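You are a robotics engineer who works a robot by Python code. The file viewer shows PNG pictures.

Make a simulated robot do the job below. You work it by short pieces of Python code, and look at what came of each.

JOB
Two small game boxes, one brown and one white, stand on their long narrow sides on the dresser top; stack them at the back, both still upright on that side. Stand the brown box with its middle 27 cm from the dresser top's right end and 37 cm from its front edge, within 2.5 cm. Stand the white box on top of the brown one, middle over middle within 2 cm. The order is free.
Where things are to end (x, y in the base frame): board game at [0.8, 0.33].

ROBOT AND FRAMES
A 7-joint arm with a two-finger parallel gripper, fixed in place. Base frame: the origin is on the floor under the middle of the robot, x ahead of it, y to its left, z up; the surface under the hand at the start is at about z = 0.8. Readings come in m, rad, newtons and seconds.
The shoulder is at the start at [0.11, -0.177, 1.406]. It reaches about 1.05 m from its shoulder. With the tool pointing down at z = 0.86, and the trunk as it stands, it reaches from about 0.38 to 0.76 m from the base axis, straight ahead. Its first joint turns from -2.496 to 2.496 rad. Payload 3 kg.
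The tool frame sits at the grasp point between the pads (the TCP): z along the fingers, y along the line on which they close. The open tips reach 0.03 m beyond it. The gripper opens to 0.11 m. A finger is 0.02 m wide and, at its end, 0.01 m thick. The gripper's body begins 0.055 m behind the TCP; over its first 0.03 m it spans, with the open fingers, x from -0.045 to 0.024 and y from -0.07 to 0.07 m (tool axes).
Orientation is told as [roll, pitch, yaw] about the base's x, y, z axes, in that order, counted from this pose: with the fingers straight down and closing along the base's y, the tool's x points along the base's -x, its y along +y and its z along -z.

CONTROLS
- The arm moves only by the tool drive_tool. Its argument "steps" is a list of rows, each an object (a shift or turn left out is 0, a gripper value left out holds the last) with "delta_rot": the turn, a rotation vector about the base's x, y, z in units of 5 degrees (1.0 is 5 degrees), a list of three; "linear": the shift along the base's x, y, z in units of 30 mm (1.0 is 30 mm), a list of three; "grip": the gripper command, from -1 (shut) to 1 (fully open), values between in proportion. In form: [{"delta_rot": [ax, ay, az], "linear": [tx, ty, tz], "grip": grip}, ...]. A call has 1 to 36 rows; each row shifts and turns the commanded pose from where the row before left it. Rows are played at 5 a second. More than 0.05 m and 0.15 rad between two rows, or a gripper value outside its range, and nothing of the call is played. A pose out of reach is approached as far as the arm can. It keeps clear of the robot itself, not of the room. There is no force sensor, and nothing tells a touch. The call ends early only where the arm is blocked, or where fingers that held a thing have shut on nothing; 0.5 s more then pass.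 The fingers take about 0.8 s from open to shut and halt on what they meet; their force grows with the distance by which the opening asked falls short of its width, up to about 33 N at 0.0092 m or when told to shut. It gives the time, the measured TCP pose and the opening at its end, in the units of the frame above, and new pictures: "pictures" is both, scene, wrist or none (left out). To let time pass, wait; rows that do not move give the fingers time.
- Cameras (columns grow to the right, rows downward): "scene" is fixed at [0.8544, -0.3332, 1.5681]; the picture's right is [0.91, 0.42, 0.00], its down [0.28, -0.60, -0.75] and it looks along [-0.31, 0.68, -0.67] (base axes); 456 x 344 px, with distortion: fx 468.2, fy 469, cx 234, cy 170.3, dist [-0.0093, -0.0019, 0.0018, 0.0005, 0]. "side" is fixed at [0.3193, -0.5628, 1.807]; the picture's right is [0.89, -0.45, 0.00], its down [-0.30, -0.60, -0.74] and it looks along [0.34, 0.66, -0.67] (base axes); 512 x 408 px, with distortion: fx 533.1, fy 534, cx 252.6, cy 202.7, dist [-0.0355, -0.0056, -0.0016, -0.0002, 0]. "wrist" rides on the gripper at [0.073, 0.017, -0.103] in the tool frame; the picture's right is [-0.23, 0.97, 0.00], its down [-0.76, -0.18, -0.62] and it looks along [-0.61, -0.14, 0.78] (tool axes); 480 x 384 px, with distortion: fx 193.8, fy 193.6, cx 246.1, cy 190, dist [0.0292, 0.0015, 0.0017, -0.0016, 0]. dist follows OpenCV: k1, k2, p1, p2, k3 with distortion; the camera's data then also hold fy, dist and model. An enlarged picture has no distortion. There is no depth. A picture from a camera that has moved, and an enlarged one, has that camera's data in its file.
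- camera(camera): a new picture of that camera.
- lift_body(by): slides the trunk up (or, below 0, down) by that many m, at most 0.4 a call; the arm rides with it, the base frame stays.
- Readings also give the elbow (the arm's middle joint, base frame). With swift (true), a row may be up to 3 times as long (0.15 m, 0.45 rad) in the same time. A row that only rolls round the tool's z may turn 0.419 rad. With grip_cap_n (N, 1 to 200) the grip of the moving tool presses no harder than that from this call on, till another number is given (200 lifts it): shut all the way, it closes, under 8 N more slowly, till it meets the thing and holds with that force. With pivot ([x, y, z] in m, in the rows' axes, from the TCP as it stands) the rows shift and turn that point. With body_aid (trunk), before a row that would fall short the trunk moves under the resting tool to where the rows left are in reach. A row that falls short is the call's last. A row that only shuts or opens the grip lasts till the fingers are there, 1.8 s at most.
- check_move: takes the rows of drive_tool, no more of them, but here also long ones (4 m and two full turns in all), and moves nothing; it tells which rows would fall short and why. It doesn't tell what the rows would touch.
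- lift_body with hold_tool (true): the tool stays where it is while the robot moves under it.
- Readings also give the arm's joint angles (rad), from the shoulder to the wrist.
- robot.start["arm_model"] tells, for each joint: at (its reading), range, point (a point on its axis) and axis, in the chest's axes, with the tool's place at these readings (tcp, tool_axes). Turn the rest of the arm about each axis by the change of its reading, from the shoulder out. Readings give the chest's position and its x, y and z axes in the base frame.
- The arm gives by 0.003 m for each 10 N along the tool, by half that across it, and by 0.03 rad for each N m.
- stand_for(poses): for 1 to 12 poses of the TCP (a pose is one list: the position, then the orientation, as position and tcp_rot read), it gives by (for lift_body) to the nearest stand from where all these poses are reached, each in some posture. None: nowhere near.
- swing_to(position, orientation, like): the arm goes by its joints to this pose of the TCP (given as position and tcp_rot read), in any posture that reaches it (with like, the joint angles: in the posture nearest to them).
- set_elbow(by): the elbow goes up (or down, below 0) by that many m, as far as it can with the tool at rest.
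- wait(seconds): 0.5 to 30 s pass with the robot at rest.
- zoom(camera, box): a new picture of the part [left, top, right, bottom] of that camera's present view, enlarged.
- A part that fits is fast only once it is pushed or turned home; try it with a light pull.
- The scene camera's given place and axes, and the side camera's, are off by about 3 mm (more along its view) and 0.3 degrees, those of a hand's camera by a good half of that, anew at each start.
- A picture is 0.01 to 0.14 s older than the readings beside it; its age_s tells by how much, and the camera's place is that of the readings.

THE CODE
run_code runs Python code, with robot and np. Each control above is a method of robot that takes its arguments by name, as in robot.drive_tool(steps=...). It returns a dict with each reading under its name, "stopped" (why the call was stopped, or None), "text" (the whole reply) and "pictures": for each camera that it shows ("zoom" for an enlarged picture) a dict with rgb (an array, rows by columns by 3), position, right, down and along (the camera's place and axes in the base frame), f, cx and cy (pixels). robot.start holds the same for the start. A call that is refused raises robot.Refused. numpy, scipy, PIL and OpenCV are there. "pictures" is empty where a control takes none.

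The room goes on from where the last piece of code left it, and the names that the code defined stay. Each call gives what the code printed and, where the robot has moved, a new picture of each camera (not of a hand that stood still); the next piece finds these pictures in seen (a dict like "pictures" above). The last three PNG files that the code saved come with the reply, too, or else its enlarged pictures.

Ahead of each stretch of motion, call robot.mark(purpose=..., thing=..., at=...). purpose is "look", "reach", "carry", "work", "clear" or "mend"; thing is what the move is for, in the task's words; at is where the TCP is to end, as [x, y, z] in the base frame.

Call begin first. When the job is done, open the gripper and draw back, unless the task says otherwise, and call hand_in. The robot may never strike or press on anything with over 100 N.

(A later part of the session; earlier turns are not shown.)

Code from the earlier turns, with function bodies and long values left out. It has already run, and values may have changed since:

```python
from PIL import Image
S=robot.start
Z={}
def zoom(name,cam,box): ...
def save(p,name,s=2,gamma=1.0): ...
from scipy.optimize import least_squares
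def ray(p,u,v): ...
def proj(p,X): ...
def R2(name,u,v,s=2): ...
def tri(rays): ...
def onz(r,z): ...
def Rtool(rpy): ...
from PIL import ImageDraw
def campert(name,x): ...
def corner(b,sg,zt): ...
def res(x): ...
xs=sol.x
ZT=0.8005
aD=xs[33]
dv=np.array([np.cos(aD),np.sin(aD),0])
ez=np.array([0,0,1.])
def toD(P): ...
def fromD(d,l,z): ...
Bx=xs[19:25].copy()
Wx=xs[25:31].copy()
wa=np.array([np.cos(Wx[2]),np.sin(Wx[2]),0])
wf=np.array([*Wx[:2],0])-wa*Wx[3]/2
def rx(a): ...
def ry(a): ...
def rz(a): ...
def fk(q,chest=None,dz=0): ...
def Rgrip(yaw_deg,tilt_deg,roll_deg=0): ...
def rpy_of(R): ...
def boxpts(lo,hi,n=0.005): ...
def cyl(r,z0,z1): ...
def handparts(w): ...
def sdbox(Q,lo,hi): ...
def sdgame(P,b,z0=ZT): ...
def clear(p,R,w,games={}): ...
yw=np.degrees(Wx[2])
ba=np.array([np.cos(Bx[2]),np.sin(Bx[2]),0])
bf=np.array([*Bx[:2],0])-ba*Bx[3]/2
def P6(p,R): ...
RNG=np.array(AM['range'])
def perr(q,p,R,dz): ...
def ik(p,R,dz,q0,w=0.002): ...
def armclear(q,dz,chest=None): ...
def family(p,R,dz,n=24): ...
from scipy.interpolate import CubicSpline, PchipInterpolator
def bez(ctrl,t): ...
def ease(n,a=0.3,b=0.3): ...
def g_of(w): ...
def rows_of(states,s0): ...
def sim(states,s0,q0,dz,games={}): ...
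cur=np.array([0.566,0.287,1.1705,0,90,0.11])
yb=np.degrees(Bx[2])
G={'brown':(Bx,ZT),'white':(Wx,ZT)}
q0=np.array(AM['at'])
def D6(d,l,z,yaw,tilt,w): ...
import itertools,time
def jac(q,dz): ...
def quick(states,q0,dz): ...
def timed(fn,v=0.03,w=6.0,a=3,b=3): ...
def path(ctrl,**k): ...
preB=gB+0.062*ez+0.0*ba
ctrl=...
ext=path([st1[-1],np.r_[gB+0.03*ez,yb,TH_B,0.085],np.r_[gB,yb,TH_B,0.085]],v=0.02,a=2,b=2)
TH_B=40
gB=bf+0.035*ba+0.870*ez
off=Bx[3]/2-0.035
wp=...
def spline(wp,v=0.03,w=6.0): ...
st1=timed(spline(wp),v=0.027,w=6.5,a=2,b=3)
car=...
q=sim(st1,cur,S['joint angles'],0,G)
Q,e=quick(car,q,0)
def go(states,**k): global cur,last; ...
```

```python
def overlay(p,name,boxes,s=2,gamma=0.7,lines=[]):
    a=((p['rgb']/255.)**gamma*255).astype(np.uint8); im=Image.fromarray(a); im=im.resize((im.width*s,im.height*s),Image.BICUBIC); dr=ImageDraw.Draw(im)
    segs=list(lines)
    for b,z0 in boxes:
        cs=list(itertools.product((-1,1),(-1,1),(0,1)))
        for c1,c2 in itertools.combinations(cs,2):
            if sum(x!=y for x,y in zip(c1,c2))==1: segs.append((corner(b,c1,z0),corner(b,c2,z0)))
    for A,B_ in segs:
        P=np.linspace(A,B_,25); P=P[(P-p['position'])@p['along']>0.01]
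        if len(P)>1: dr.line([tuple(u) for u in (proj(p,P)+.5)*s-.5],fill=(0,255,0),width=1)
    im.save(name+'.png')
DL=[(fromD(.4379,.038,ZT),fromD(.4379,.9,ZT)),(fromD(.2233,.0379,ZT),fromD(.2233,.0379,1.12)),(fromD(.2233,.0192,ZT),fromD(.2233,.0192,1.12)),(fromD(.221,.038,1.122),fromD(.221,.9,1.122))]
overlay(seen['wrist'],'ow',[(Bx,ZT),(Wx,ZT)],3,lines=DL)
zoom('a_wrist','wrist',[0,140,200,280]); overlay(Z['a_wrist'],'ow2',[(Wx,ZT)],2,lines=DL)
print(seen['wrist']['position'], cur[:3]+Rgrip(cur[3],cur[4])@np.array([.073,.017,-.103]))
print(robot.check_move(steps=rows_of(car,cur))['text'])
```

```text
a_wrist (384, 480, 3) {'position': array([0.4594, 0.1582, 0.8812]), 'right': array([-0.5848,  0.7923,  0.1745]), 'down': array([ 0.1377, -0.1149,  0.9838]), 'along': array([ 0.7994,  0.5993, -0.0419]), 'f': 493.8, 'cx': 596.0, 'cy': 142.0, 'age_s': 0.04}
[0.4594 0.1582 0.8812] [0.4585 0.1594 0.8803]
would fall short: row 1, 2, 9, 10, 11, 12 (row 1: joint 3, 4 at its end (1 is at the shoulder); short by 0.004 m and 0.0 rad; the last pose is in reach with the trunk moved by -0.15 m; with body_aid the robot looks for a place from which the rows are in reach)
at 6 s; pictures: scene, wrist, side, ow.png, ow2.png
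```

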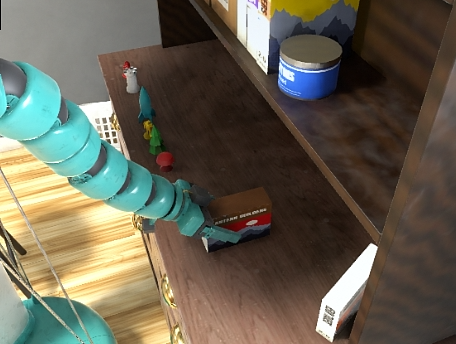

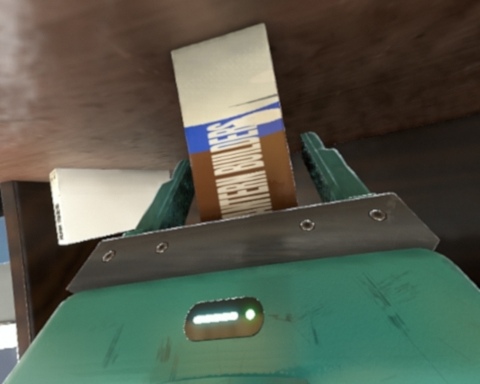

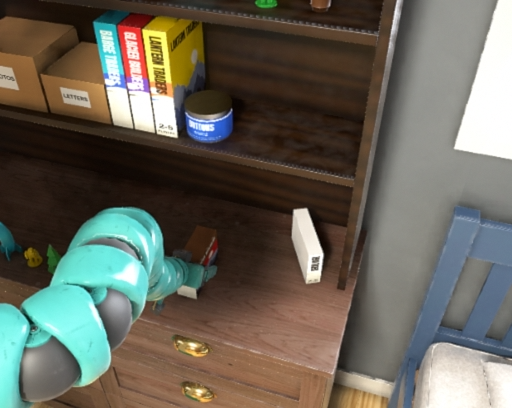

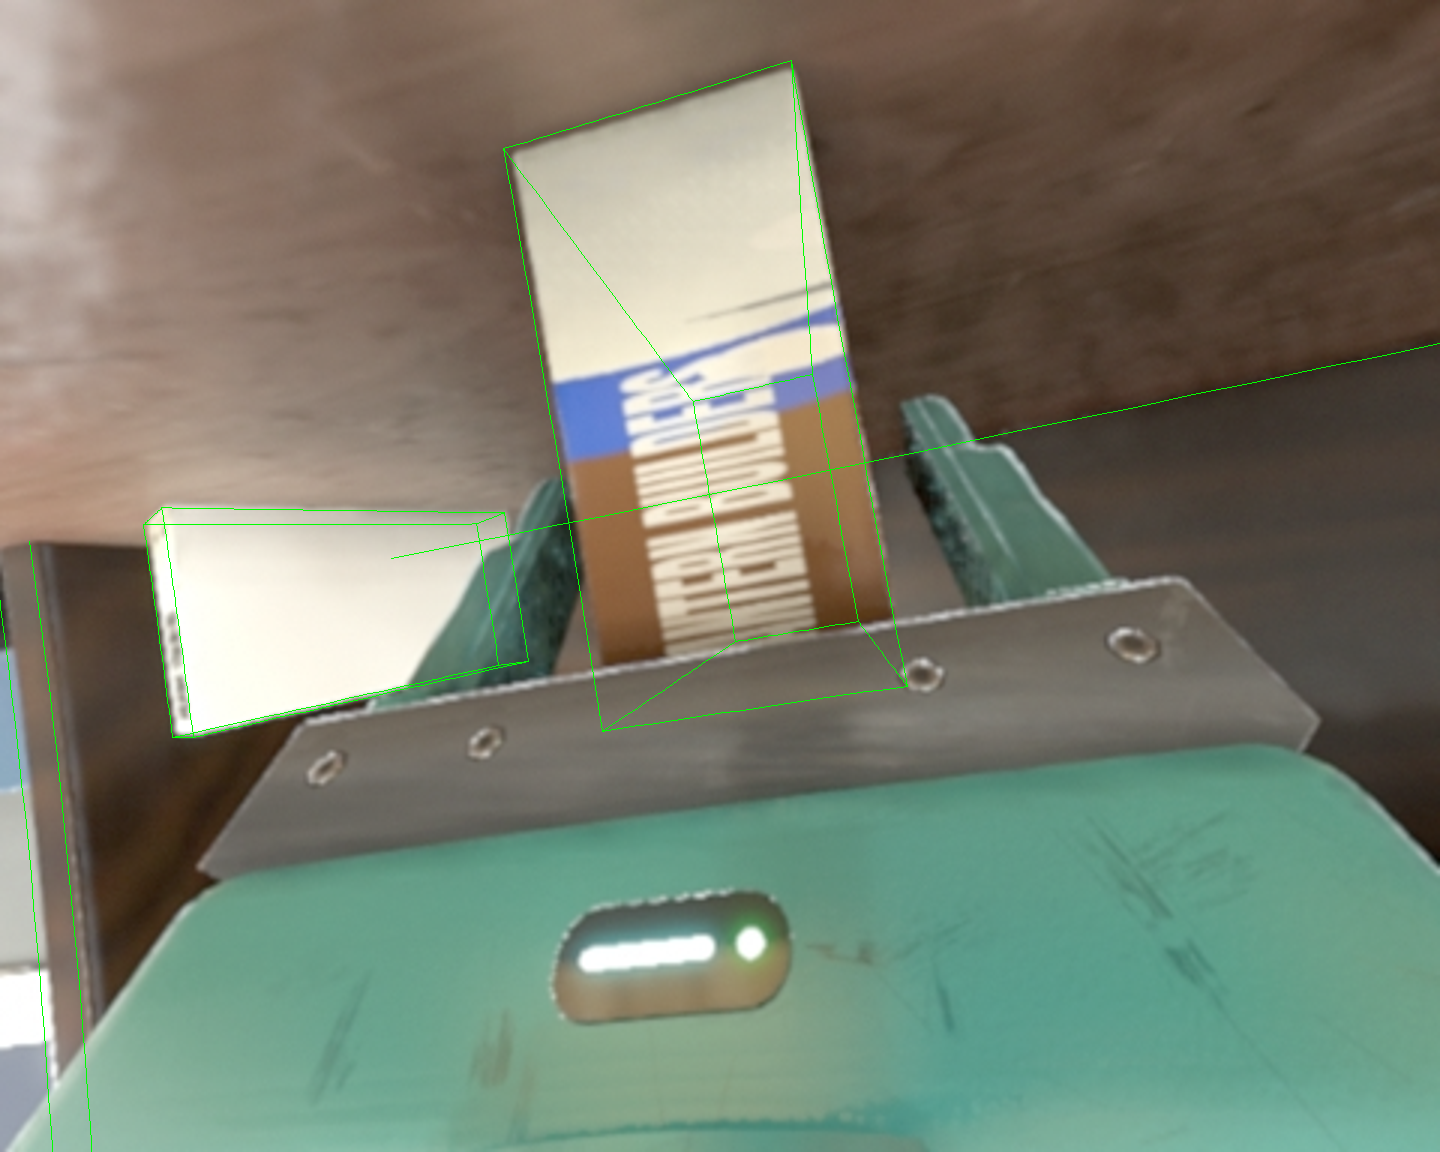

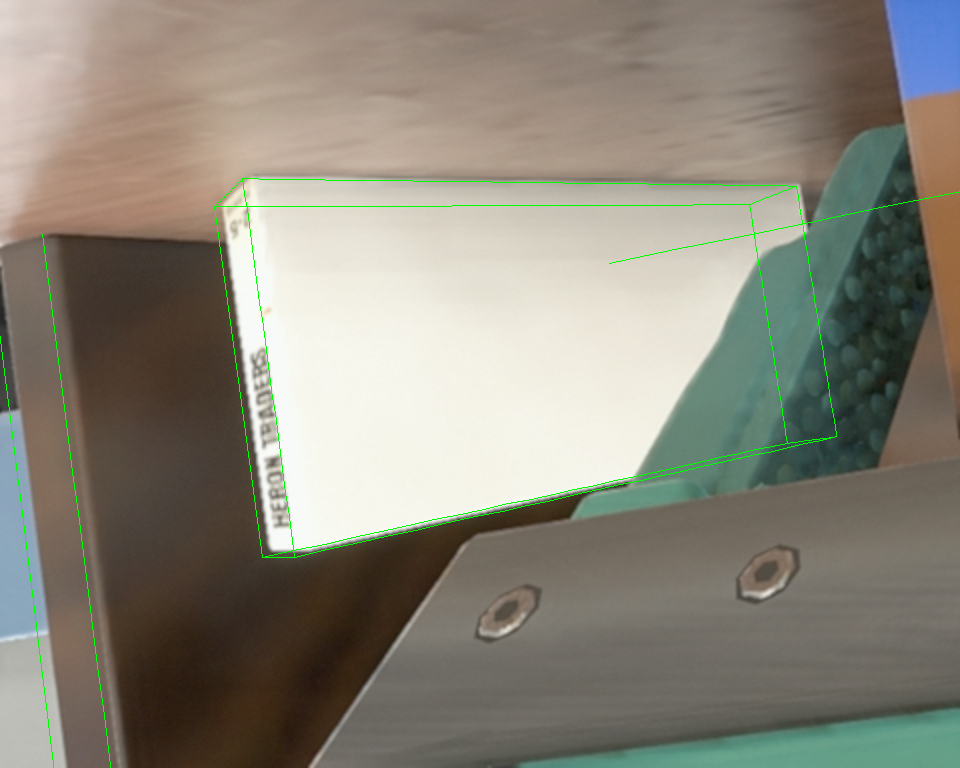

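```python
qn=np.array(last['joint angles']); dzn=0.12
RB=Rgrip(45,TH_B)
for dmid in (0.20,0.225):
    ca=path([np.r_[gB,yb,TH_B,0.0],np.r_[gB+0.025*ez+0.02*dv,yb,TH_B,0.0],D6(dmid-0.04,0.275,0.895,45,TH_B,0.0),D6(dmid,0.267,0.895,45,TH_B,0.0)],v=0.025)
    print(dmid,robot.check_move(steps=rows_of(ca,cur))['text'])
    Q,e=quick(ca,qn,dzn); print(np.round(Q,2),e)
    q=Q[-1]
    for dz in np.arange(0.10,-0.27,-0.02):
        q,e=ik(ca[-1][:3],RB,dz,q); print('  ',round(dz,2),np.round(q,2),round(e,4),armclear(q,dz))
```

```text
0.2 would fall short: row 1 (row 1: joint 3, 4 at its end (1 is at the shoulder); short by 0.004 m and 0.0 rad; another posture of the arm reaches the last pose; with body_aid the robot looks for a place from which the rows are in reach)
[[ 0.19  0.48 -0.64 -0.29  0.58  0.2  -0.39]
 [ 0.16  0.49 -0.63 -0.3   0.56  0.2  -0.35]
 [ 0.15  0.5  -0.63 -0.3   0.55  0.19 -0.32]
 [ 0.17  0.51 -0.62 -0.29  0.52  0.18 -0.31]
 [ 0.19  0.5  -0.6  -0.28  0.45  0.16 -0.31]
 [ 0.21  0.5  -0.57 -0.27  0.38  0.15 -0.31]
 [ 0.21  0.49 -0.53 -0.25  0.3   0.13 -0.31]
 [ 0.19  0.48 -0.49 -0.23  0.24  0.11 -0.32]
 [ 0.16  0.47 -0.46 -0.22  0.21  0.1  -0.32]
 [ 0.15  0.47 -0.45 -0.21  0.2   0.09 -0.32]] 0.001492762720531934
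   0.1 [ 0.18  0.49 -0.5  -0.23  0.25  0.09 -0.29] 0.0 {'panel': 0.217, 'shelf': 0.142, 'top': 0.136}
   0.08 [ 0.22  0.52 -0.54 -0.23  0.29  0.09 -0.25] 0.0 {'panel': 0.217, 'shelf': 0.142, 'top': 0.136}
   0.06 [ 0.27  0.54 -0.6  -0.24  0.33  0.08 -0.2 ] 0.0 {'panel': 0.217, 'shelf': 0.142, 'top': 0.136}
   0.04 [ 0.26  0.58 -0.63 -0.25  0.25  0.08  0.02] 0.0001 {'panel': 0.217, 'shelf': 0.142, 'top': 0.136}
   0.02 [ 0.16  0.63 -0.63 -0.3   0.08  0.11  0.35] 0.0001 {'panel': 0.217, 'shelf': 0.142, 'top': 0.136}
   -0.0 [ 0.15  0.65 -0.63 -0.3  -0.03  0.11  0.48] 0.0087 {'panel': 0.211, 'shelf': 0.14, 'top': 0.133}
   -0.02 [ 0.17  0.65 -0.63 -0.28 -0.1   0.09  0.54] 0.0211 {'panel': 0.205, 'shelf': 0.143, 'top': 0.123}
   -0.04 [ 0.2   0.65 -0.63 -0.26 -0.3   0.07  0.72] 0.033 {'panel': 0.197, 'shelf': 0.14, 'top': 0.118}
   -0.06 [ 0.23  0.65 -0.63 -0.24 -0.74  0.05  1.14] 0.0437 {'panel': 0.189, 'shelf': 0.133, 'top': 0.116}
   -0.08 [ 0.26  0.65 -0.63 -0.21 -1.59  0.04  1.98] 0.0531 {'panel': 0.182, 'shelf': 0.125, 'top': 0.116}
   -0.1 [ 0.29  0.65 -0.63 -0.18 -2.2   0.07  2.58] 0.061 {'panel': 0.176, 'shelf': 0.115, 'top': 0.12}
   -0.12 [ 0.32  0.65 -0.63 -0.16 -2.46  0.1   2.82] 0.0673 {'panel': 0.171, 'shelf': 0.105, 'top': 0.124}
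   -0.14 [ 0.34  0.65 -0.63 -0.13 -2.58  0.14  2.94] 0.0722 {'panel': 0.167, 'shelf': 0.096, 'top': 0.13}
   -0.16 [ 0.36  0.65 -0.63 -0.1  -2.64  0.18  3.  ] 0.0756 {'panel': 0.164, 'shelf': 0.089, 'top': 0.136}
   -0.18 [ 0.39  0.65 -0.63 -0.08 -2.64  0.21  3.  ] 0.0778 {'panel': 0.16, 'shelf': 0.086, 'top': 0.139}
   -0.2 [ 0.42  0.65 -0.63 -0.06 -2.64  0.24  3.  ] 0.0792 {'panel': 0.156, 'shelf': 0.084, 'top': 0.143}
   -0.22 [ 0.44  0.65 -0.63 -0.03 -2.64  0.26  3.  ] 0.0797 {'panel': 0.153, 'shelf': 0.083, 'top': 0.145}
   -0.24 [ 0.47  0.65 -0.63 -0.01 -2.64  0.29  3.  ] 0.0796 {'panel': 0.151, 'shelf': 0.084, 'top': 0.147}
   -0.26 [ 0.49  0.65 -0.63  0.01 -2.64  0.31  3.  ] 0.079 {'panel': 0.15, 'shelf': 0.087, 'top': 0.148}
0.225 would fall short: row 1 (row 1: joint 3, 4 at its end (1 is at the shoulder); short by 0.003 m and 0.0 rad; another posture of the arm reaches the last pose; with body_aid the robot looks for a place from which the rows are in reach)
[[ 0.19  0.48 -0.64 -0.29  0.58  0.2  -0.39]
 [ 0.16  0.49 -0.63 -0.3   0.56  0.2  -0.35]
 [ 0.15  0.5  -0.63 -0.3   0.56  0.19 -0.33]
 [ 0.15  0.5  -0.61 -0.29  0.53  0.18 -0.33]
 [ 0.16  0.5  -0.58 -0.28  0.47  0.16 -0.33]
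 [ 0.16  0.49 -0.55 -0.26  0.41  0.14 -0.34]
 [ 0.15  0.49 -0.51 -0.25  0.34  0.13 -0.35]
 [ 0.13  0.47 -0.46 -0.22  0.28  0.1  -0.35]
 [ 0.09  0.46 -0.42 -0.2   0.22  0.08 -0.36]
 [ 0.06  0.45 -0.39 -0.18  0.19  0.06 -0.36]
 [ 0.05  0.45 -0.38 -0.18  0.18  0.06 -0.36]] 0.0014094911795011348
   0.1 [ 0.09  0.47 -0.42 -0.2   0.23  0.06 -0.34] 0.0 {'panel': 0.206, 'shelf': 0.127, 'top': 0.136}
   0.08 [ 0.12  0.5  -0.46 -0.21  0.28  0.06 -0.31] 0.0 {'panel': 0.206, 'shelf': 0.127, 'top': 0.136}
   0.06 [ 0.16  0.52 -0.51 -0.22  0.32  0.06 -0.27] 0.0 {'panel': 0.206, 'shelf': 0.127, 'top': 0.136}
   0.04 [ 0.2   0.54 -0.55 -0.22  0.35  0.05 -0.23] 0.0 {'panel': 0.206, 'shelf': 0.127, 'top': 0.136}
   0.02 [ 0.25  0.57 -0.6  -0.22  0.39  0.04 -0.19] 0.0 {'panel': 0.206, 'shelf': 0.127, 'top': 0.136}
   -0.0 [ 0.24  0.6  -0.63 -0.24  0.16  0.05  0.16] 0.0001 {'panel': 0.206, 'shelf': 0.127, 'top': 0.136}
   -0.02 [ 0.17  0.65 -0.63 -0.27 -0.09  0.07  0.53] 0.0021 {'panel': 0.205, 'shelf': 0.127, 'top': 0.135}
   -0.04 [ 0.2   0.65 -0.63 -0.25 -0.32  0.05  0.74] 0.0133 {'panel': 0.198, 'shelf': 0.126, 'top': 0.13}
   -0.06 [ 0.22  0.65 -0.63 -0.23 -0.9   0.03  1.31] 0.0234 {'panel': 0.192, 'shelf': 0.121, 'top': 0.126}
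   -0.08 [ 0.25  0.65 -0.63 -0.2  -1.89  0.04  2.29] 0.0322 {'panel': 0.186, 'shelf': 0.115, 'top': 0.125}
   -0.1 [ 0.27  0.65 -0.63 -0.18 -2.38  0.06  2.76] 0.0398 {'panel': 0.181, 'shelf': 0.107, 'top': 0.126}
   -0.12 [ 0.3   0.65 -0.63 -0.15 -2.56  0.09  2.94] 0.046 {'panel': 0.177, 'shelf': 0.1, 'top': 0.128}
   -0.14 [ 0.32  0.65 -0.63 -0.13 -2.63  0.13  3.  ] 0.0509 {'panel': 0.173, 'shelf': 0.094, 'top': 0.131}
   -0.16 [ 0.35  0.65 -0.63 -0.11 -2.64  0.16  3.  ] 0.0547 {'panel': 0.168, 'shelf': 0.091, 'top': 0.133}
   -0.18 [ 0.38  0.65 -0.63 -0.09 -2.64  0.19  3.  ] 0.0577 {'panel': 0.164, 'shelf': 0.088, 'top': 0.135}
   -0.2 [ 0.4   0.65 -0.63 -0.06 -2.65  0.21  3.  ] 0.0598 {'panel': 0.16, 'shelf': 0.087, 'top': 0.137}
   -0.22 [ 0.43  0.65 -0.63 -0.04 -2.65  0.24  3.  ] 0.0612 {'panel': 0.157, 'shelf': 0.086, 'top': 0.139}
   -0.24 [ 0.45  0.65 -0.63 -0.02 -2.65  0.26  3.  ] 0.0621 {'panel': 0.155, 'shelf': 0.087, 'top': 0.14}
   -0.26 [ 0.47  0.65 -0.63 -0.01 -2.65  0.28  3.  ] 0.0626 {'panel': 0.153, 'shelf': 0.089, 'top': 0.141}
at 6 s; pictures: scene, wrist, side
```

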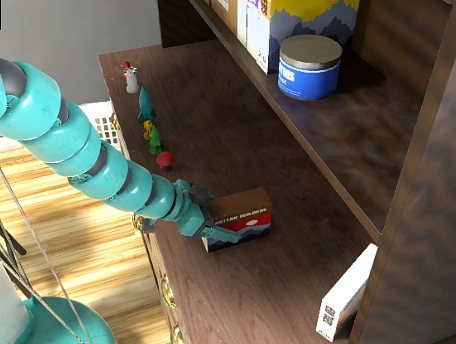

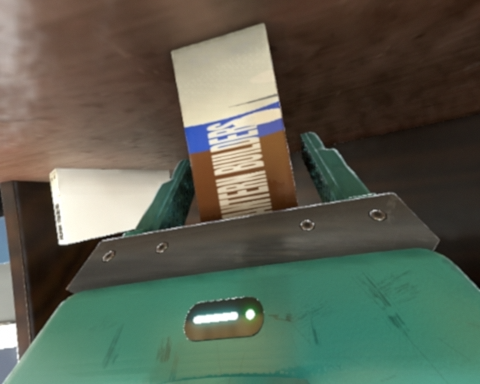

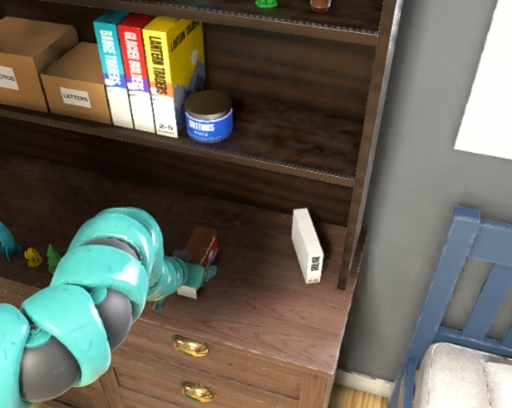

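```python
HR=RNG.copy()
def ik8(p,R,x0,wts,w=0.004):
    lo=np.r_[HR[:,0],-0.71];hi=np.r_[HR[:,1],0.177]; x0=np.clip(x0,lo+1e-6,hi-1e-6)
    s=least_squares(lambda x:np.r_[perr(x[:7],p,R,x[7]),w*wts*(x-x0)],x0,bounds=(lo,hi),max_nfev=40)
    return s.x,np.linalg.norm(perr(s.x[:7],p,R,s.x[7]))
for wz in (1,2,4):
    x=np.r_[q0,0]
    for s in st1: x,e=ik8(s[:3],Rgrip(s[3],s[4]),x,np.r_[np.ones(7),wz])
    print(wz,np.round(x,3))
    x=np.r_[qn,dzn]
    for s in car: x,e=ik8(s[:3],Rgrip(s[3],s[4]),x,np.r_[np.ones(7),wz])
    print('   carry',np.round(x,3),e)
for dmid,zm in ((0.245,0.895),(0.255,0.895),(0.265,0.90)):
    ca=path([np.r_[gB,yb,TH_B,0.0],np.r_[gB+0.025*ez+0.02*dv,yb,TH_B,0.0],D6(dmid-0.06,0.275,zm,45,TH_B,0.0),D6(dmid,0.267,zm,45,TH_B,0.0)],v=0.025,a=1.5)
    print(dmid,robot.check_move(steps=rows_of(ca,cur))['text'])
    Q,e=quick(ca,qn,dzn); print(np.round(Q[-1],2),e)
    q=Q[-1]
    for i,dz in enumerate(np.arange(0.11,-0.26,-0.01)):
        x,e=ik8(ca[-1][:3],RB,np.r_[q,dz],np.r_[np.ones(7),1e4]); q=x[:7]
        if i%4==0: print('  ',round(dz,2),np.round(q,2),round(e,4))
```

```text
1 [ 0.349  0.646 -0.628  0.306  0.164 -0.676  0.402 -0.568]
   carry [-0.09   0.646 -0.385 -0.185  0.545 -0.084 -0.312 -0.173] 8.554861521676733e-06
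2 [ 0.349  0.646 -0.628  0.306  0.164 -0.676  0.402 -0.568]
   carry [-0.154  0.607 -0.329 -0.183  0.51  -0.061 -0.379 -0.125] 6.08876075844546e-06
4 [ 0.349  0.646 -0.628  0.306  0.164 -0.676  0.402 -0.568]
   carry [-0.316  0.506 -0.183 -0.124  0.408 -0.056 -0.485 -0.026] 7.64137553256901e-06
0.245 would fall short: row 1 (row 1: joint 3, 4 at its end (1 is at the shoulder); short by 0.008 m and 0.0 rad; another posture of the arm reaches the last pose; with body_aid the robot looks for a place from which the rows are in reach)
[-0.04  0.43 -0.32 -0.14  0.17  0.02 -0.39] 0.001143058851419931
   0.11 [-0.02  0.44 -0.34 -0.15  0.19  0.03 -0.37] 0.0
   0.07 [ 0.05  0.5  -0.41 -0.19  0.25  0.04 -0.3 ] 0.0
   0.03 [ 0.12  0.54 -0.5  -0.21  0.32  0.04 -0.22] 0.0
   -0.01 [ 0.21  0.58 -0.58 -0.21  0.39  0.02 -0.15] 0.0
   -0.05 [ 0.24  0.62 -0.63 -0.2   0.87 -0.01 -0.51] 0.0063
   -0.09 [ 0.25  0.65 -0.63 -0.19  0.76 -0.04 -0.37] 0.0192
   -0.13 [ 0.3   0.65 -0.63 -0.14  0.46 -0.1  -0.08] 0.0313
   -0.17 [ 0.33  0.65 -0.63 -0.09  0.37 -0.17  0.  ] 0.0385
   -0.21 [ 0.17  0.3  -0.63  0.27 -0.56 -0.46 -0.3 ] 0.0002
   -0.25 [ 0.16  0.33 -0.62  0.28 -0.51 -0.49 -0.25] 0.0
0.255 would fall short: row 1 (row 1: joint 3, 4 at its end (1 is at the shoulder); short by 0.007 m and 0.0 rad; another posture of the arm reaches the last pose; with body_aid the robot looks for a place from which the rows are in reach)
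[-0.09  0.41 -0.29 -0.11  0.18  0.   -0.41] 0.0011101239832083806
   0.11 [-0.07  0.43 -0.31 -0.13  0.19  0.01 -0.39] 0.0
   0.07 [ 0.    0.49 -0.38 -0.18  0.26  0.03 -0.33] 0.0
   0.03 [ 0.07  0.54 -0.46 -0.2   0.32  0.03 -0.26] 0.0
   -0.01 [ 0.16  0.58 -0.54 -0.21  0.38  0.01 -0.19] 0.0
   -0.05 [ 0.24  0.62 -0.62 -0.19  0.45 -0.01 -0.12] 0.0
   -0.09 [ 0.25  0.65 -0.63 -0.18  0.67 -0.04 -0.27] 0.0106
   -0.13 [ 0.29  0.65 -0.63 -0.14  0.43 -0.1  -0.04] 0.0226
   -0.17 [ 0.33  0.65 -0.63 -0.1   0.35 -0.16  0.03] 0.0298
   -0.21 [ 0.21  0.32 -0.63  0.24 -0.51 -0.44 -0.23] 0.0002
   -0.25 [ 0.2   0.35 -0.62  0.24 -0.46 -0.47 -0.18] 0.0
0.265 every row is in reach
[-0.14  0.41 -0.26 -0.09  0.21 -0.02 -0.44] 0.0010241648605571925
   0.11 [-0.11  0.43 -0.28 -0.11  0.22 -0.   -0.43] 0.0
   0.07 [-0.04  0.49 -0.36 -0.17  0.28  0.02 -0.37] 0.0
   0.03 [ 0.04  0.53 -0.43 -0.19  0.34  0.02 -0.3 ] 0.0
   -0.01 [ 0.11  0.57 -0.51 -0.2   0.41  0.01 -0.23] 0.0
   -0.05 [ 0.19  0.61 -0.58 -0.19  0.47 -0.02 -0.17] 0.0
   -0.09 [ 0.25  0.65 -0.63 -0.18  0.54 -0.05 -0.14] 0.0037
   -0.13 [ 0.29  0.65 -0.63 -0.14  0.38 -0.11  0.  ] 0.0151
   -0.17 [ 0.32  0.65 -0.63 -0.09  0.32 -0.16  0.06] 0.0218
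   -0.21 [ 0.26  0.35 -0.63  0.2  -0.45 -0.42 -0.14] 0.0002
   -0.25 [ 0.24  0.39 -0.62  0.21 -0.39 -0.45 -0.11] 0.0
at 6 s; pictures: scene, wrist, side
```

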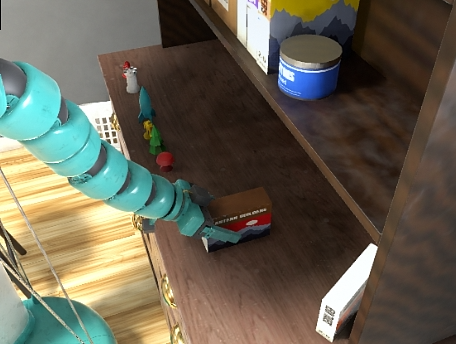

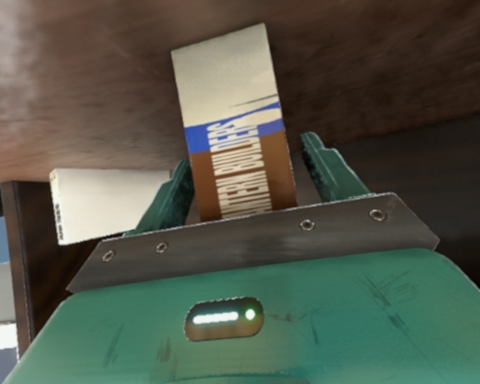

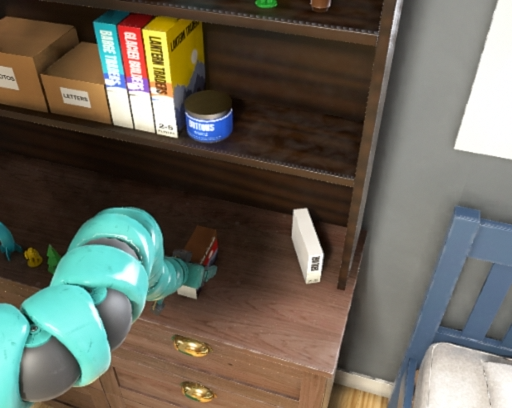

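```python
s=cur.copy(); s[5]=0.0
r=go([s])
if 0.044<r['gripper_width']<0.052:
    Wgrip=robot.camera(camera='wrist')['pictures']['wrist']
    dmid,zm=0.272,0.898
    ca=path([cur,np.r_[gB+0.025*ez+0.02*dv,yb,TH_B,0.0],D6(dmid-0.06,0.272,zm,45,TH_B,0.0),D6(dmid,0.268,zm,45,TH_B,0.0)],v=0.025,a=1.5)
    print(robot.check_move(steps=rows_of(ca,cur))['text'])
    robot.mark(purpose='carry',thing='brown game box',at=[float(v) for v in fromD(0.323,0.268,0.87)])
    r=go(ca)
```

```text
t: 7.2
position: [0.5599, 0.2342, 0.8706]
tcp_rot: [0.006, -0.87, 0.78]
gripper_width: 0.0498
joint angles: [0.187, 0.483, -0.641, -0.295, 0.572, 0.195, -0.377]
elbow: [0.4009, 0.022, 1.2201]
joints allow a turn about the tool's z of: [0.0, 0.0]
trunk travel left (down, up): [-0.832, 0.058]
chest position: [0.0019, -0.0008, 1.44]
chest axes: [[1.0, 0.0, -0.0017], [0.0, 1.0, 0.0004], [0.0017, -0.0004, 1.0]]
wanted [ 0.5593  0.2366  0.87   45.1575 40.      0.    ] D [0.1245 0.3671 0.8706]
fk [0.5542 0.2355 0.8676]
every row is in reach
t: 10.0
position: [0.7326, 0.2697, 0.8983]
tcp_rot: [0.001, -0.874, 0.783]
gripper_width: 0.0498
joint angles: [-0.204, 0.401, -0.222, -0.077, 0.346, -0.024, -0.567]
elbow: [0.4762, 0.0273, 1.1802]
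joints allow a turn about the tool's z of: [5.236, -2.618]
trunk travel left (down, up): [-0.832, 0.058]
chest position: [0.0031, -0.0006, 1.4399]
chest axes: [[1.0, 0.0001, -0.0022], [-0.0001, 1.0, 0.0002], [0.0022, -0.0002, 1.0]]
wanted [ 0.7343  0.2685  0.898  45.     40.      0.    ] D [0.2717 0.2701 0.8983]
fk [0.73   0.2701 0.8962]
at 10 s; pictures: scene, wrist, side
```

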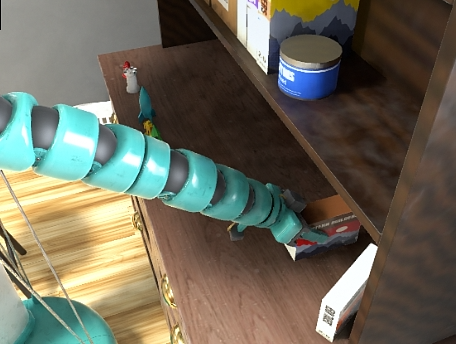

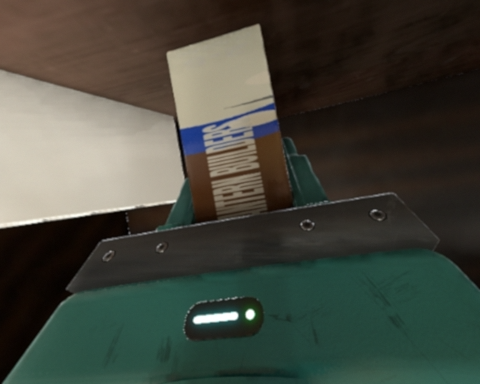

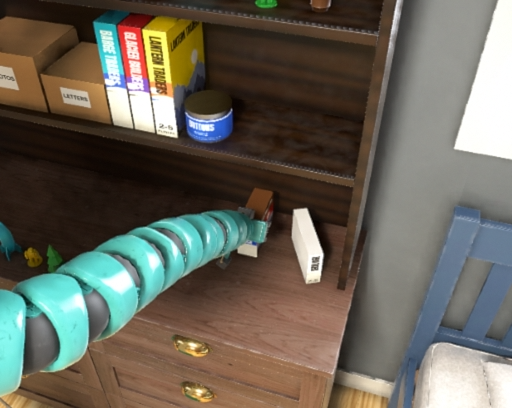

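```python
Bh=np.r_[(cur[:3]+0.036*dv)[:2],aD,0.139,0.0495,0.099]; zb=cur[2]-0.870+ZT
zoom('h_scene','scene',[275,180,375,270]); overlay(campert('h_scene',xs),'o1',[(Bh,zb)],2)
zoom('h_side','side',[215,175,305,270]); overlay(campert('h_side',xs),'o2',[(Bh,zb)],2,lines=DL)
zoom('h_wrist','wrist',[100,0,400,230]); overlay(Z['h_wrist'],'o3',[(Bh,zb),(Wx,ZT)],2,gamma=0.6,lines=DL)
q=np.array(last['joint angles']); man=[]
prev=None
for i in range(70):
    J=jac(q,dzn); n=np.linalg.svd(J)[2][-1]
    if prev is None: n=n*np.sign(n[3])
    elif n@prev<0: n=-n
    prev=n; q,e=ik(cur[:3],RB,dzn,q+0.04*n); man.append(q)
    if i%4==0: print(np.round(q,2),np.round(fk(q,dz=dzn)[0][9],3))
```

```text
h_scene (347, 456, 3) {'position': array([ 0.8544, -0.3332,  1.5681]), 'right': array([0.9091, 0.4167, 0.    ]), 'down': array([ 0.2771, -0.6046, -0.7468]), 'along': array([-0.3112,  0.6788, -0.6651]), 'f': 1806.7, 'cx': -123.4, 'cy': -37.2, 'age_s': 0.069}
h_side (410, 512, 3) {'position': array([ 0.3193, -0.5628,  1.807 ]), 'right': array([ 0.8924, -0.4513,  0.    ]), 'down': array([-0.3021, -0.5972, -0.743 ]), 'along': array([ 0.3354,  0.663 , -0.6693]), 'f': 2299.4, 'cx': 223.9, 'cy': 119.3, 'age_s': 0.049}
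h_wrist (384, 480, 3) {'position': array([0.6312, 0.1924, 0.9091]), 'right': array([-0.5839,  0.7925,  0.1759]), 'down': array([ 0.134 , -0.1196,  0.9837]), 'along': array([ 0.8007,  0.598 , -0.0364]), 'f': 315.9, 'cx': 233.0, 'cy': 307.2, 'age_s': 0.038}
[-0.21  0.4  -0.22 -0.07  0.32 -0.03 -0.55] [0.477 0.025 1.175]
[-0.2   0.39 -0.22 -0.06  0.2  -0.04 -0.44] [0.475 0.023 1.17 ]
[-0.18  0.37 -0.23 -0.03  0.09 -0.06 -0.35] [0.47  0.02  1.162]
[-0.23  0.33 -0.2   0.04  0.07 -0.11 -0.37] [0.453 0.019 1.137]
[-0.33  0.31 -0.14  0.08  0.16 -0.14 -0.42] [0.444 0.022 1.124]
[-0.44  0.31 -0.07  0.09  0.26 -0.15 -0.45] [0.439 0.025 1.118]
[-0.54  0.3  -0.01  0.1   0.36 -0.16 -0.48] [0.436 0.027 1.116]
[-0.64  0.3   0.05  0.1   0.46 -0.16 -0.51] [0.435 0.03  1.117]
[-0.73  0.31  0.1   0.09  0.57 -0.16 -0.56] [0.434 0.034 1.12 ]
[-0.81  0.31  0.15  0.07  0.68 -0.15 -0.63] [0.434 0.038 1.125]
[-0.88  0.32  0.19  0.05  0.79 -0.14 -0.72] [0.434 0.043 1.131]
[-0.92  0.33  0.21  0.03  0.9  -0.14 -0.82] [0.435 0.048 1.138]
[-0.95  0.34  0.23  0.01  1.   -0.13 -0.94] [0.436 0.053 1.146]
[-0.97  0.36  0.24 -0.01  1.1  -0.12 -1.06] [0.438 0.058 1.154]
[-0.97  0.37  0.24 -0.03  1.2  -0.12 -1.18] [0.441 0.062 1.162]
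[-0.96  0.39  0.24 -0.05  1.29 -0.11 -1.31] [0.445 0.065 1.169]
[-0.94  0.4   0.23 -0.07  1.39 -0.11 -1.43] [0.45  0.067 1.176]
[-0.91  0.41  0.21 -0.09  1.48 -0.1  -1.55] [0.454 0.068 1.182]
at 10 s; pictures: o1.png, o2.png, o3.png
```

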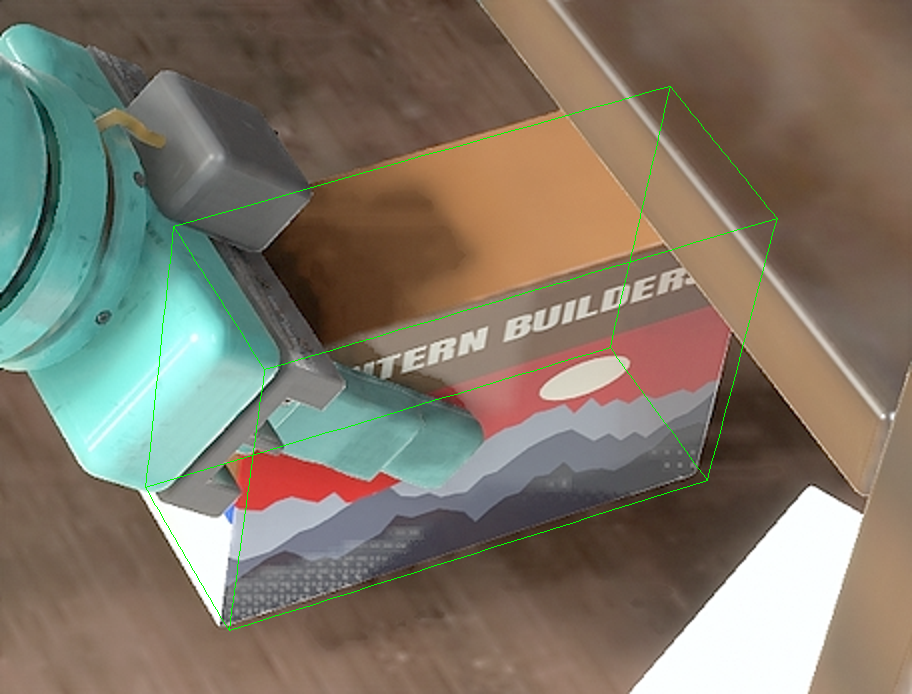

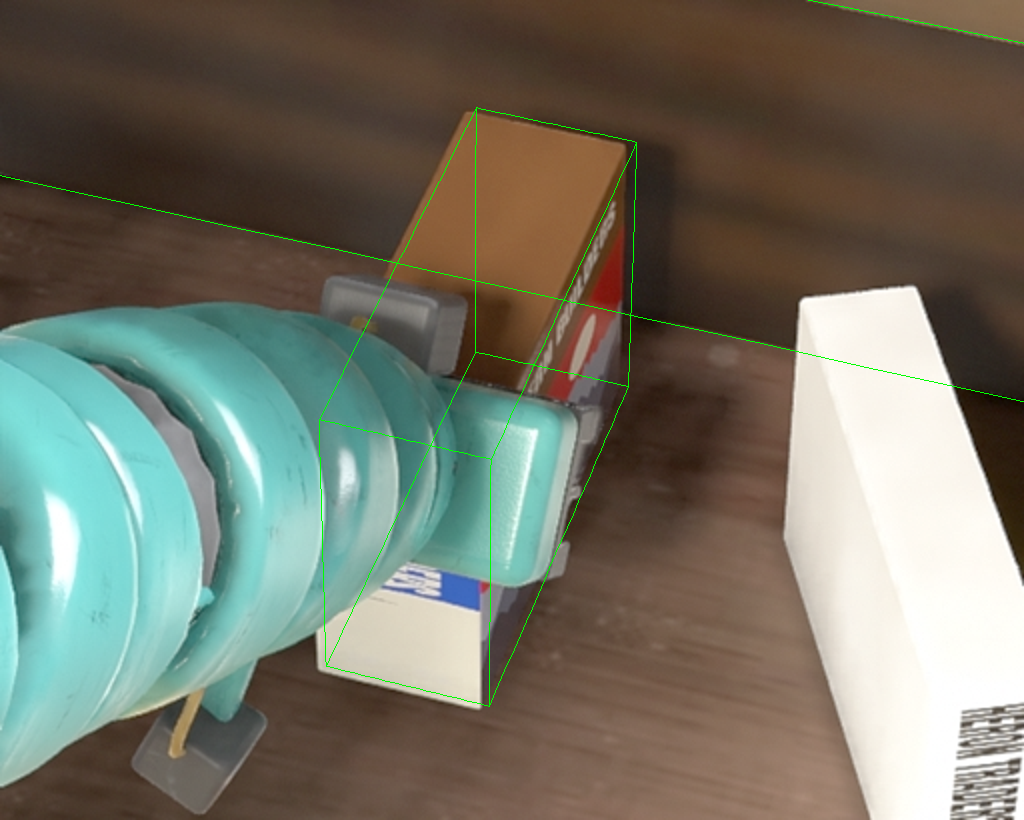

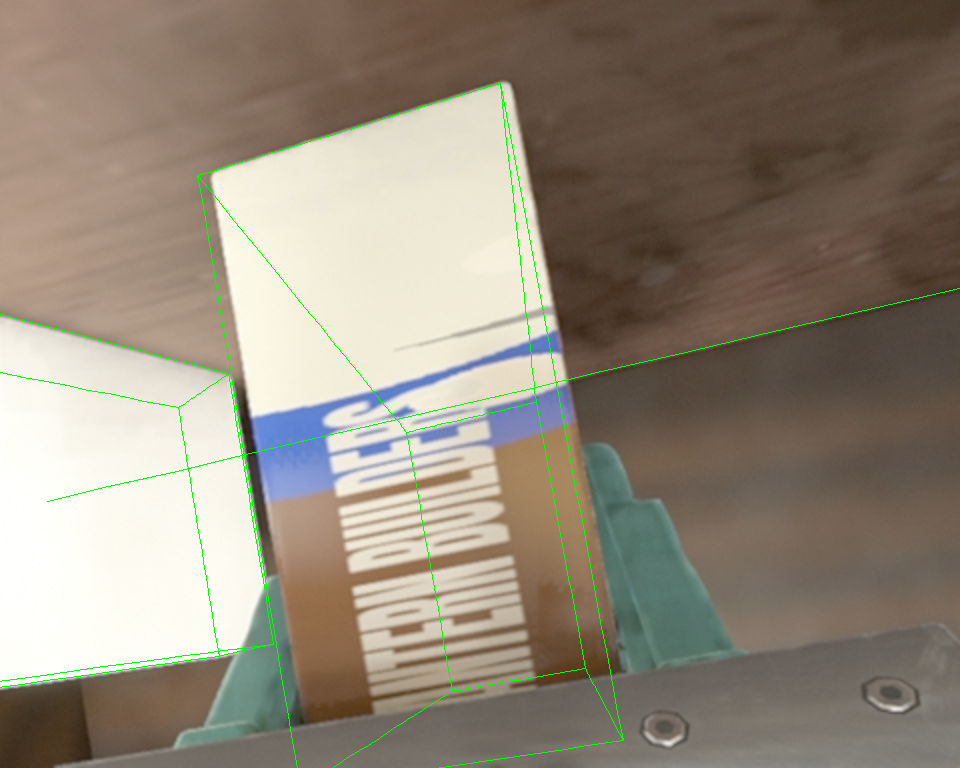

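```python
Wc=seen['wrist']; ps=campert('h_side',xs)
def rr(p,u,v,s=2): return ray(p,(u+.5)/s-.5,(v+.5)/s-.5)
X,e=tri([rr(ps,200,742),(Wc['position'],Wc['along'])]); Lc=(X-Wc['position'])@Wc['along']; print('cam length',Lc,e)
for uv in [(133,762),(200,815),(268,722)]:
    o,d=rr(ps,*uv); t=(Lc-(o-Wc['position'])@Wc['along'])/(d@Wc['along']); P=o+t*d-Wc['position']; print(P@Wc['right'],P@Wc['down'])
DZ=-0.26
q=np.array([-0.44,0.31,-0.07,0.09,0.26,-0.15,-0.45])
for dz in np.arange(0.12,DZ-0.001,-0.02): q,e=ik(cur[:3],RB,dz,q)
print(np.round(q,2),e,armclear(q,DZ))
TH_W=20
plB=D6(0.324,0.266,0.870,45,40,0.05)
gW=np.r_[wf+0.005*wa+0.876*ez,yw-2,TH_W,0.055]
preW=gW.copy(); preW[:3]-=0.05*wa
seq=path([cur,plB])+timed(spline(np.array([plB,D6(.25,.262,.90,45,35,.07),D6(.18,.18,.895,56,26,.06),D6(.165,.085,.88,68,21,.055),preW,gW])),v=.04)+path([gW,D6(.22,.13,.99,60,20,.035),D6(.275,.268,.99,45,20,.035)],v=.04)
for s in seq:
    q,e=ik(s[:3],Rgrip(s[3],s[4]),DZ,q); print(np.round(toD(s[:3]),3),np.round(q,2),round(e,4),armclear(q,DZ))
```

```text
cam length -0.0124571986404364 [0.0002, 0.0002]
0.01674719745205223 -0.02093756438627108
-0.004735139740069354 -0.027816430289366187
-0.017367346550781114 0.020279767290010083
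[-0.4   0.37 -0.15  0.35 -0.   -0.55 -0.18] 1.072214685140255e-06 {'panel': 0.192, 'shelf': 0.093, 'top': 0.077}
[0.276 0.268 0.896] [-0.41  0.37 -0.15  0.34  0.   -0.54 -0.17] 0.0 {'panel': 0.19, 'shelf': 0.092, 'top': 0.077}
[0.288 0.267 0.889] [-0.41  0.38 -0.14  0.32  0.01 -0.52 -0.17] 0.0 {'panel': 0.188, 'shelf': 0.089, 'top': 0.076}
[0.308 0.267 0.879] [-0.42  0.4  -0.13  0.28  0.04 -0.49 -0.16] 0.0 {'panel': 0.185, 'shelf': 0.087, 'top': 0.076}
[0.32  0.266 0.872] [-0.43  0.41 -0.12  0.26  0.05 -0.46 -0.16] 0.0 {'panel': 0.183, 'shelf': 0.088, 'top': 0.078}
[0.324 0.266 0.87 ] [-0.43  0.41 -0.11  0.25  0.06 -0.45 -0.16] 0.0 {'panel': 0.183, 'shelf': 0.088, 'top': 0.079}
[0.319 0.267 0.873] [-0.43  0.4  -0.12  0.26  0.05 -0.46 -0.16] 0.0 {'panel': 0.184, 'shelf': 0.089, 'top': 0.077}
[0.303 0.269 0.881] [-0.42  0.38 -0.13  0.3   0.03 -0.49 -0.16] 0.0 {'panel': 0.188, 'shelf': 0.092, 'top': 0.072}
[0.276 0.271 0.893] [-0.42  0.35 -0.14  0.35  0.01 -0.53 -0.18] 0.0 {'panel': 0.195, 'shelf': 0.103, 'top': 0.069}
[0.247 0.259 0.9  ] [-0.4   0.32 -0.15  0.41  0.02 -0.55 -0.22] 0.0 {'panel': 0.193, 'shelf': 0.123, 'top': 0.07}
[0.227 0.237 0.899] [-0.33  0.3  -0.16  0.43  0.09 -0.56 -0.28] 0.0 {'panel': 0.18, 'shelf': 0.141, 'top': 0.075}
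[0.209 0.216 0.898] [-0.25  0.29 -0.17  0.44  0.2  -0.56 -0.36] 0.0 {'panel': 0.169, 'shelf': 0.158, 'top': 0.085}
[0.192 0.196 0.896] [-0.16  0.28 -0.18  0.45  0.31 -0.56 -0.43] 0.0 {'panel': 0.16, 'shelf': 0.175, 'top': 0.097}
[0.176 0.174 0.894] [-0.06  0.27 -0.19  0.44  0.43 -0.56 -0.51] 0.0 {'panel': 0.155, 'shelf': 0.191, 'top': 0.107}
[0.164 0.148 0.891] [ 0.04  0.27 -0.2   0.42  0.55 -0.56 -0.59] 0.0 {'panel': 0.149, 'shelf': 0.204, 'top': 0.101}
[0.158 0.119 0.887] [ 0.13  0.29 -0.2   0.39  0.66 -0.55 -0.68] 0.0 {'panel': 0.143, 'shelf': 0.212, 'top': 0.094}
[0.161 0.092 0.882] [ 0.2   0.32 -0.19  0.33  0.79 -0.53 -0.8 ] 0.0 {'panel': 0.135, 'shelf': 0.215, 'top': 0.086}
[0.18  0.078 0.876] [ 0.21  0.36 -0.17  0.26  0.91 -0.5  -0.95] 0.0 {'panel': 0.113, 'shelf': 0.208, 'top': 0.077}
[0.209 0.085 0.876] [ 0.15  0.38 -0.15  0.22  0.94 -0.47 -1.  ] 0.0 {'panel': 0.083, 'shelf': 0.191, 'top': 0.077}
[0.224 0.096 0.876] [ 0.12  0.39 -0.15  0.21  0.94 -0.45 -1.  ] 0.0 {'panel': 0.068, 'shelf': 0.183, 'top': 0.077}
[0.229 0.1   0.876] [ 0.11  0.39 -0.15  0.2   0.93 -0.45 -1.  ] 0.0 {'panel': 0.064, 'shelf': 0.181, 'top': 0.077}
[0.229 0.101 0.881] [ 0.11  0.39 -0.15  0.21  0.92 -0.45 -0.98] 0.0 {'panel': 0.065, 'shelf': 0.177, 'top': 0.082}
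[0.228 0.106 0.895] [ 0.11  0.38 -0.16  0.23  0.87 -0.45 -0.9 ] 0.0 {'panel': 0.068, 'shelf': 0.166, 'top': 0.096}
[0.228 0.116 0.917] [ 0.09  0.38 -0.17  0.27  0.79 -0.46 -0.79] 0.0 {'panel': 0.073, 'shelf': 0.149, 'top': 0.114}
[0.23  0.133 0.94 ] [ 0.05  0.37 -0.18  0.3   0.68 -0.47 -0.66] 0.0 {'panel': 0.082, 'shelf': 0.131, 'top': 0.114}
[0.235 0.153 0.959] [-0.01  0.36 -0.19  0.33  0.57 -0.48 -0.55] 0.0 {'panel': 0.094, 'shelf': 0.115, 'top': 0.109}
[0.242 0.176 0.972] [-0.08  0.35 -0.19  0.36  0.45 -0.49 -0.45] 0.0 {'panel': 0.11, 'shelf': 0.102, 'top': 0.102}
[0.25  0.201 0.982] [-0.16  0.35 -0.19  0.38  0.33 -0.49 -0.37] 0.0 {'panel': 0.131, 'shelf': 0.09, 'top': 0.095}
[0.259 0.227 0.987] [-0.25  0.35 -0.19  0.39  0.21 -0.49 -0.3 ] 0.0 {'panel': 0.156, 'shelf': 0.08, 'top': 0.089}
[0.268 0.25  0.989] [-0.32  0.35 -0.18  0.39  0.11 -0.48 -0.24] 0.0 {'panel': 0.178, 'shelf': 0.073, 'top': 0.084}
[0.273 0.263 0.99 ] [-0.37  0.35 -0.18  0.39  0.05 -0.48 -0.21] 0.0 {'panel': 0.192, 'shelf': 0.069, 'top': 0.082}
[0.275 0.268 0.99 ] [-0.38  0.35 -0.18  0.39  0.03 -0.48 -0.2 ] 0.0 {'panel': 0.197, 'shelf': 0.068, 'top': 0.081}
at 10 s; pictures: none, as the robot has not moved
```

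```python
robot.mark(purpose='carry',thing='brown game box',at=[float(v) for v in fromD(0.324,0.266,0.87)])
r=robot.set_elbow(by=-0.06); print(r['text'])
if r['joint angles'][3]>0.03 and r['joint angles'][5]<0:
    r=robot.lift_body(by=-0.38,hold_tool=True); print(r['text'])
last=r; print(toD(r['position']))
```

```text
t: 11.9
position: [0.7324, 0.269, 0.8979]
tcp_rot: [0.003, -0.873, 0.783]
gripper_width: 0.0498
joint angles: [-0.403, 0.304, -0.099, 0.093, 0.215, -0.15, -0.431]
elbow: [0.4381, 0.0224, 1.1177]
trunk travel left (down, up): [-0.832, 0.058]
chest position: [0.0029, -0.0006, 1.4401]
chest axes: [[1.0, 0.0001, -0.002], [-0.0001, 1.0, 0.0002], [0.002, -0.0002, 1.0]]
t: 17.1
position: [0.7335, 0.2694, 0.9]
tcp_rot: [0.001, -0.874, 0.782]
gripper_width: 0.0498
joint angles: [-0.578, 0.267, 0.01, 0.29, 0.199, -0.368, -0.223]
elbow: [0.4289, 0.0239, 0.995]
out of reach, approached as far as the arm can: row 1
trunk travel left (down, up): [-0.682, 0.208]
chest position: [0.0026, -0.0007, 1.2905]
chest axes: [[1.0, 0.0, -0.0019], [0.0, 1.0, 0.0002], [0.0019, -0.0002, 1.0]]
[0.2721 0.2692 0.9   ]
at 17 s; pictures: scene, wrist, side
```

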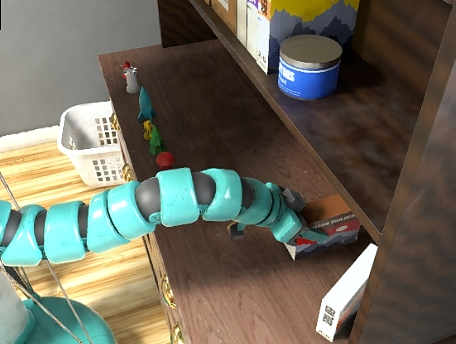

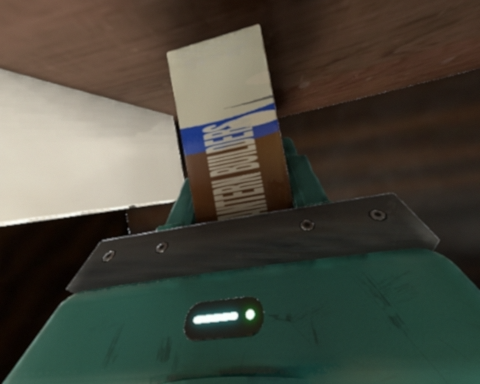

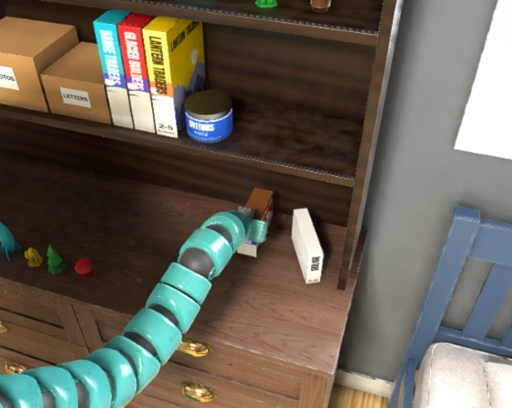

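```python
cur[2]=0.8995
plB=D6(0.324,0.266,0.8695,45,40,0.0)
st=path([cur,D6(0.318,0.266,0.897,45,40,0),D6(0.324,0.266,0.892,45,40,0),plB],v=0.016,a=2,b=4)
t=robot.check_move(steps=rows_of(st,cur))['text']; print(t,len(st))
if t.startswith('every'):
    robot.mark(purpose='carry',thing='brown game box',at=[float(v) for v in plB[:3]])
    r=go(st)
    Bp=np.r_[fromD(0.359,0.268,0)[:2],aD,0.139,0.0495,0.099]
    zoom('p_side','side',[225,165,315,260]); overlay(campert('p_side',xs),'o2',[(Bp,ZT)],2,lines=DL)
    zoom('p_wrist','wrist',[100,0,400,230]); overlay(Z['p_wrist'],'o3',[(Bp,ZT),(Wx,ZT)],2,gamma=0.6,lines=DL)
```

```text
every row is in reach 8
t: 18.9
position: [0.77, 0.3055, 0.8699]
tcp_rot: [0.004, -0.873, 0.783]
gripper_width: 0.0498
joint angles: [-0.565, 0.353, -0.012, 0.136, 0.215, -0.25, -0.295]
elbow: [0.4647, 0.0542, 1.0385]
joints allow a turn about the tool's z of: [4.363, -2.793]
trunk travel left (down, up): [-0.682, 0.208]
chest position: [0.0026, -0.0007, 1.2906]
chest axes: [[1.0, 0.0, -0.0019], [0.0, 1.0, 0.0001], [0.0019, -0.0001, 1.0]]
wanted [ 0.7725  0.3038  0.8695 45.     40.      0.    ] D [0.3234 0.2689 0.8699]
fk [0.7692 0.3065 0.8735]
p_side (410, 512, 3) {'position': array([ 0.3193, -0.5628,  1.807 ]), 'right': array([ 0.8924, -0.4513,  0.    ]), 'down': array([-0.3021, -0.5972, -0.743 ]), 'along': array([ 0.3354,  0.663 , -0.6693]), 'f': 2301.4, 'cx': 180.7, 'cy': 162.2, 'age_s': 0.044}
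p_wrist (384, 480, 3) {'position': array([0.6685, 0.2271, 0.8818]), 'right': array([-0.5849,  0.7918,  0.1758]), 'down': array([ 0.1354, -0.1184,  0.9837]), 'along': array([ 0.7998,  0.5991, -0.038 ]), 'f': 315.9, 'cx': 233.0, 'cy': 307.2, 'age_s': 0.034}
at 19 s; pictures: scene, wrist, side, o2.png, o3.png
```

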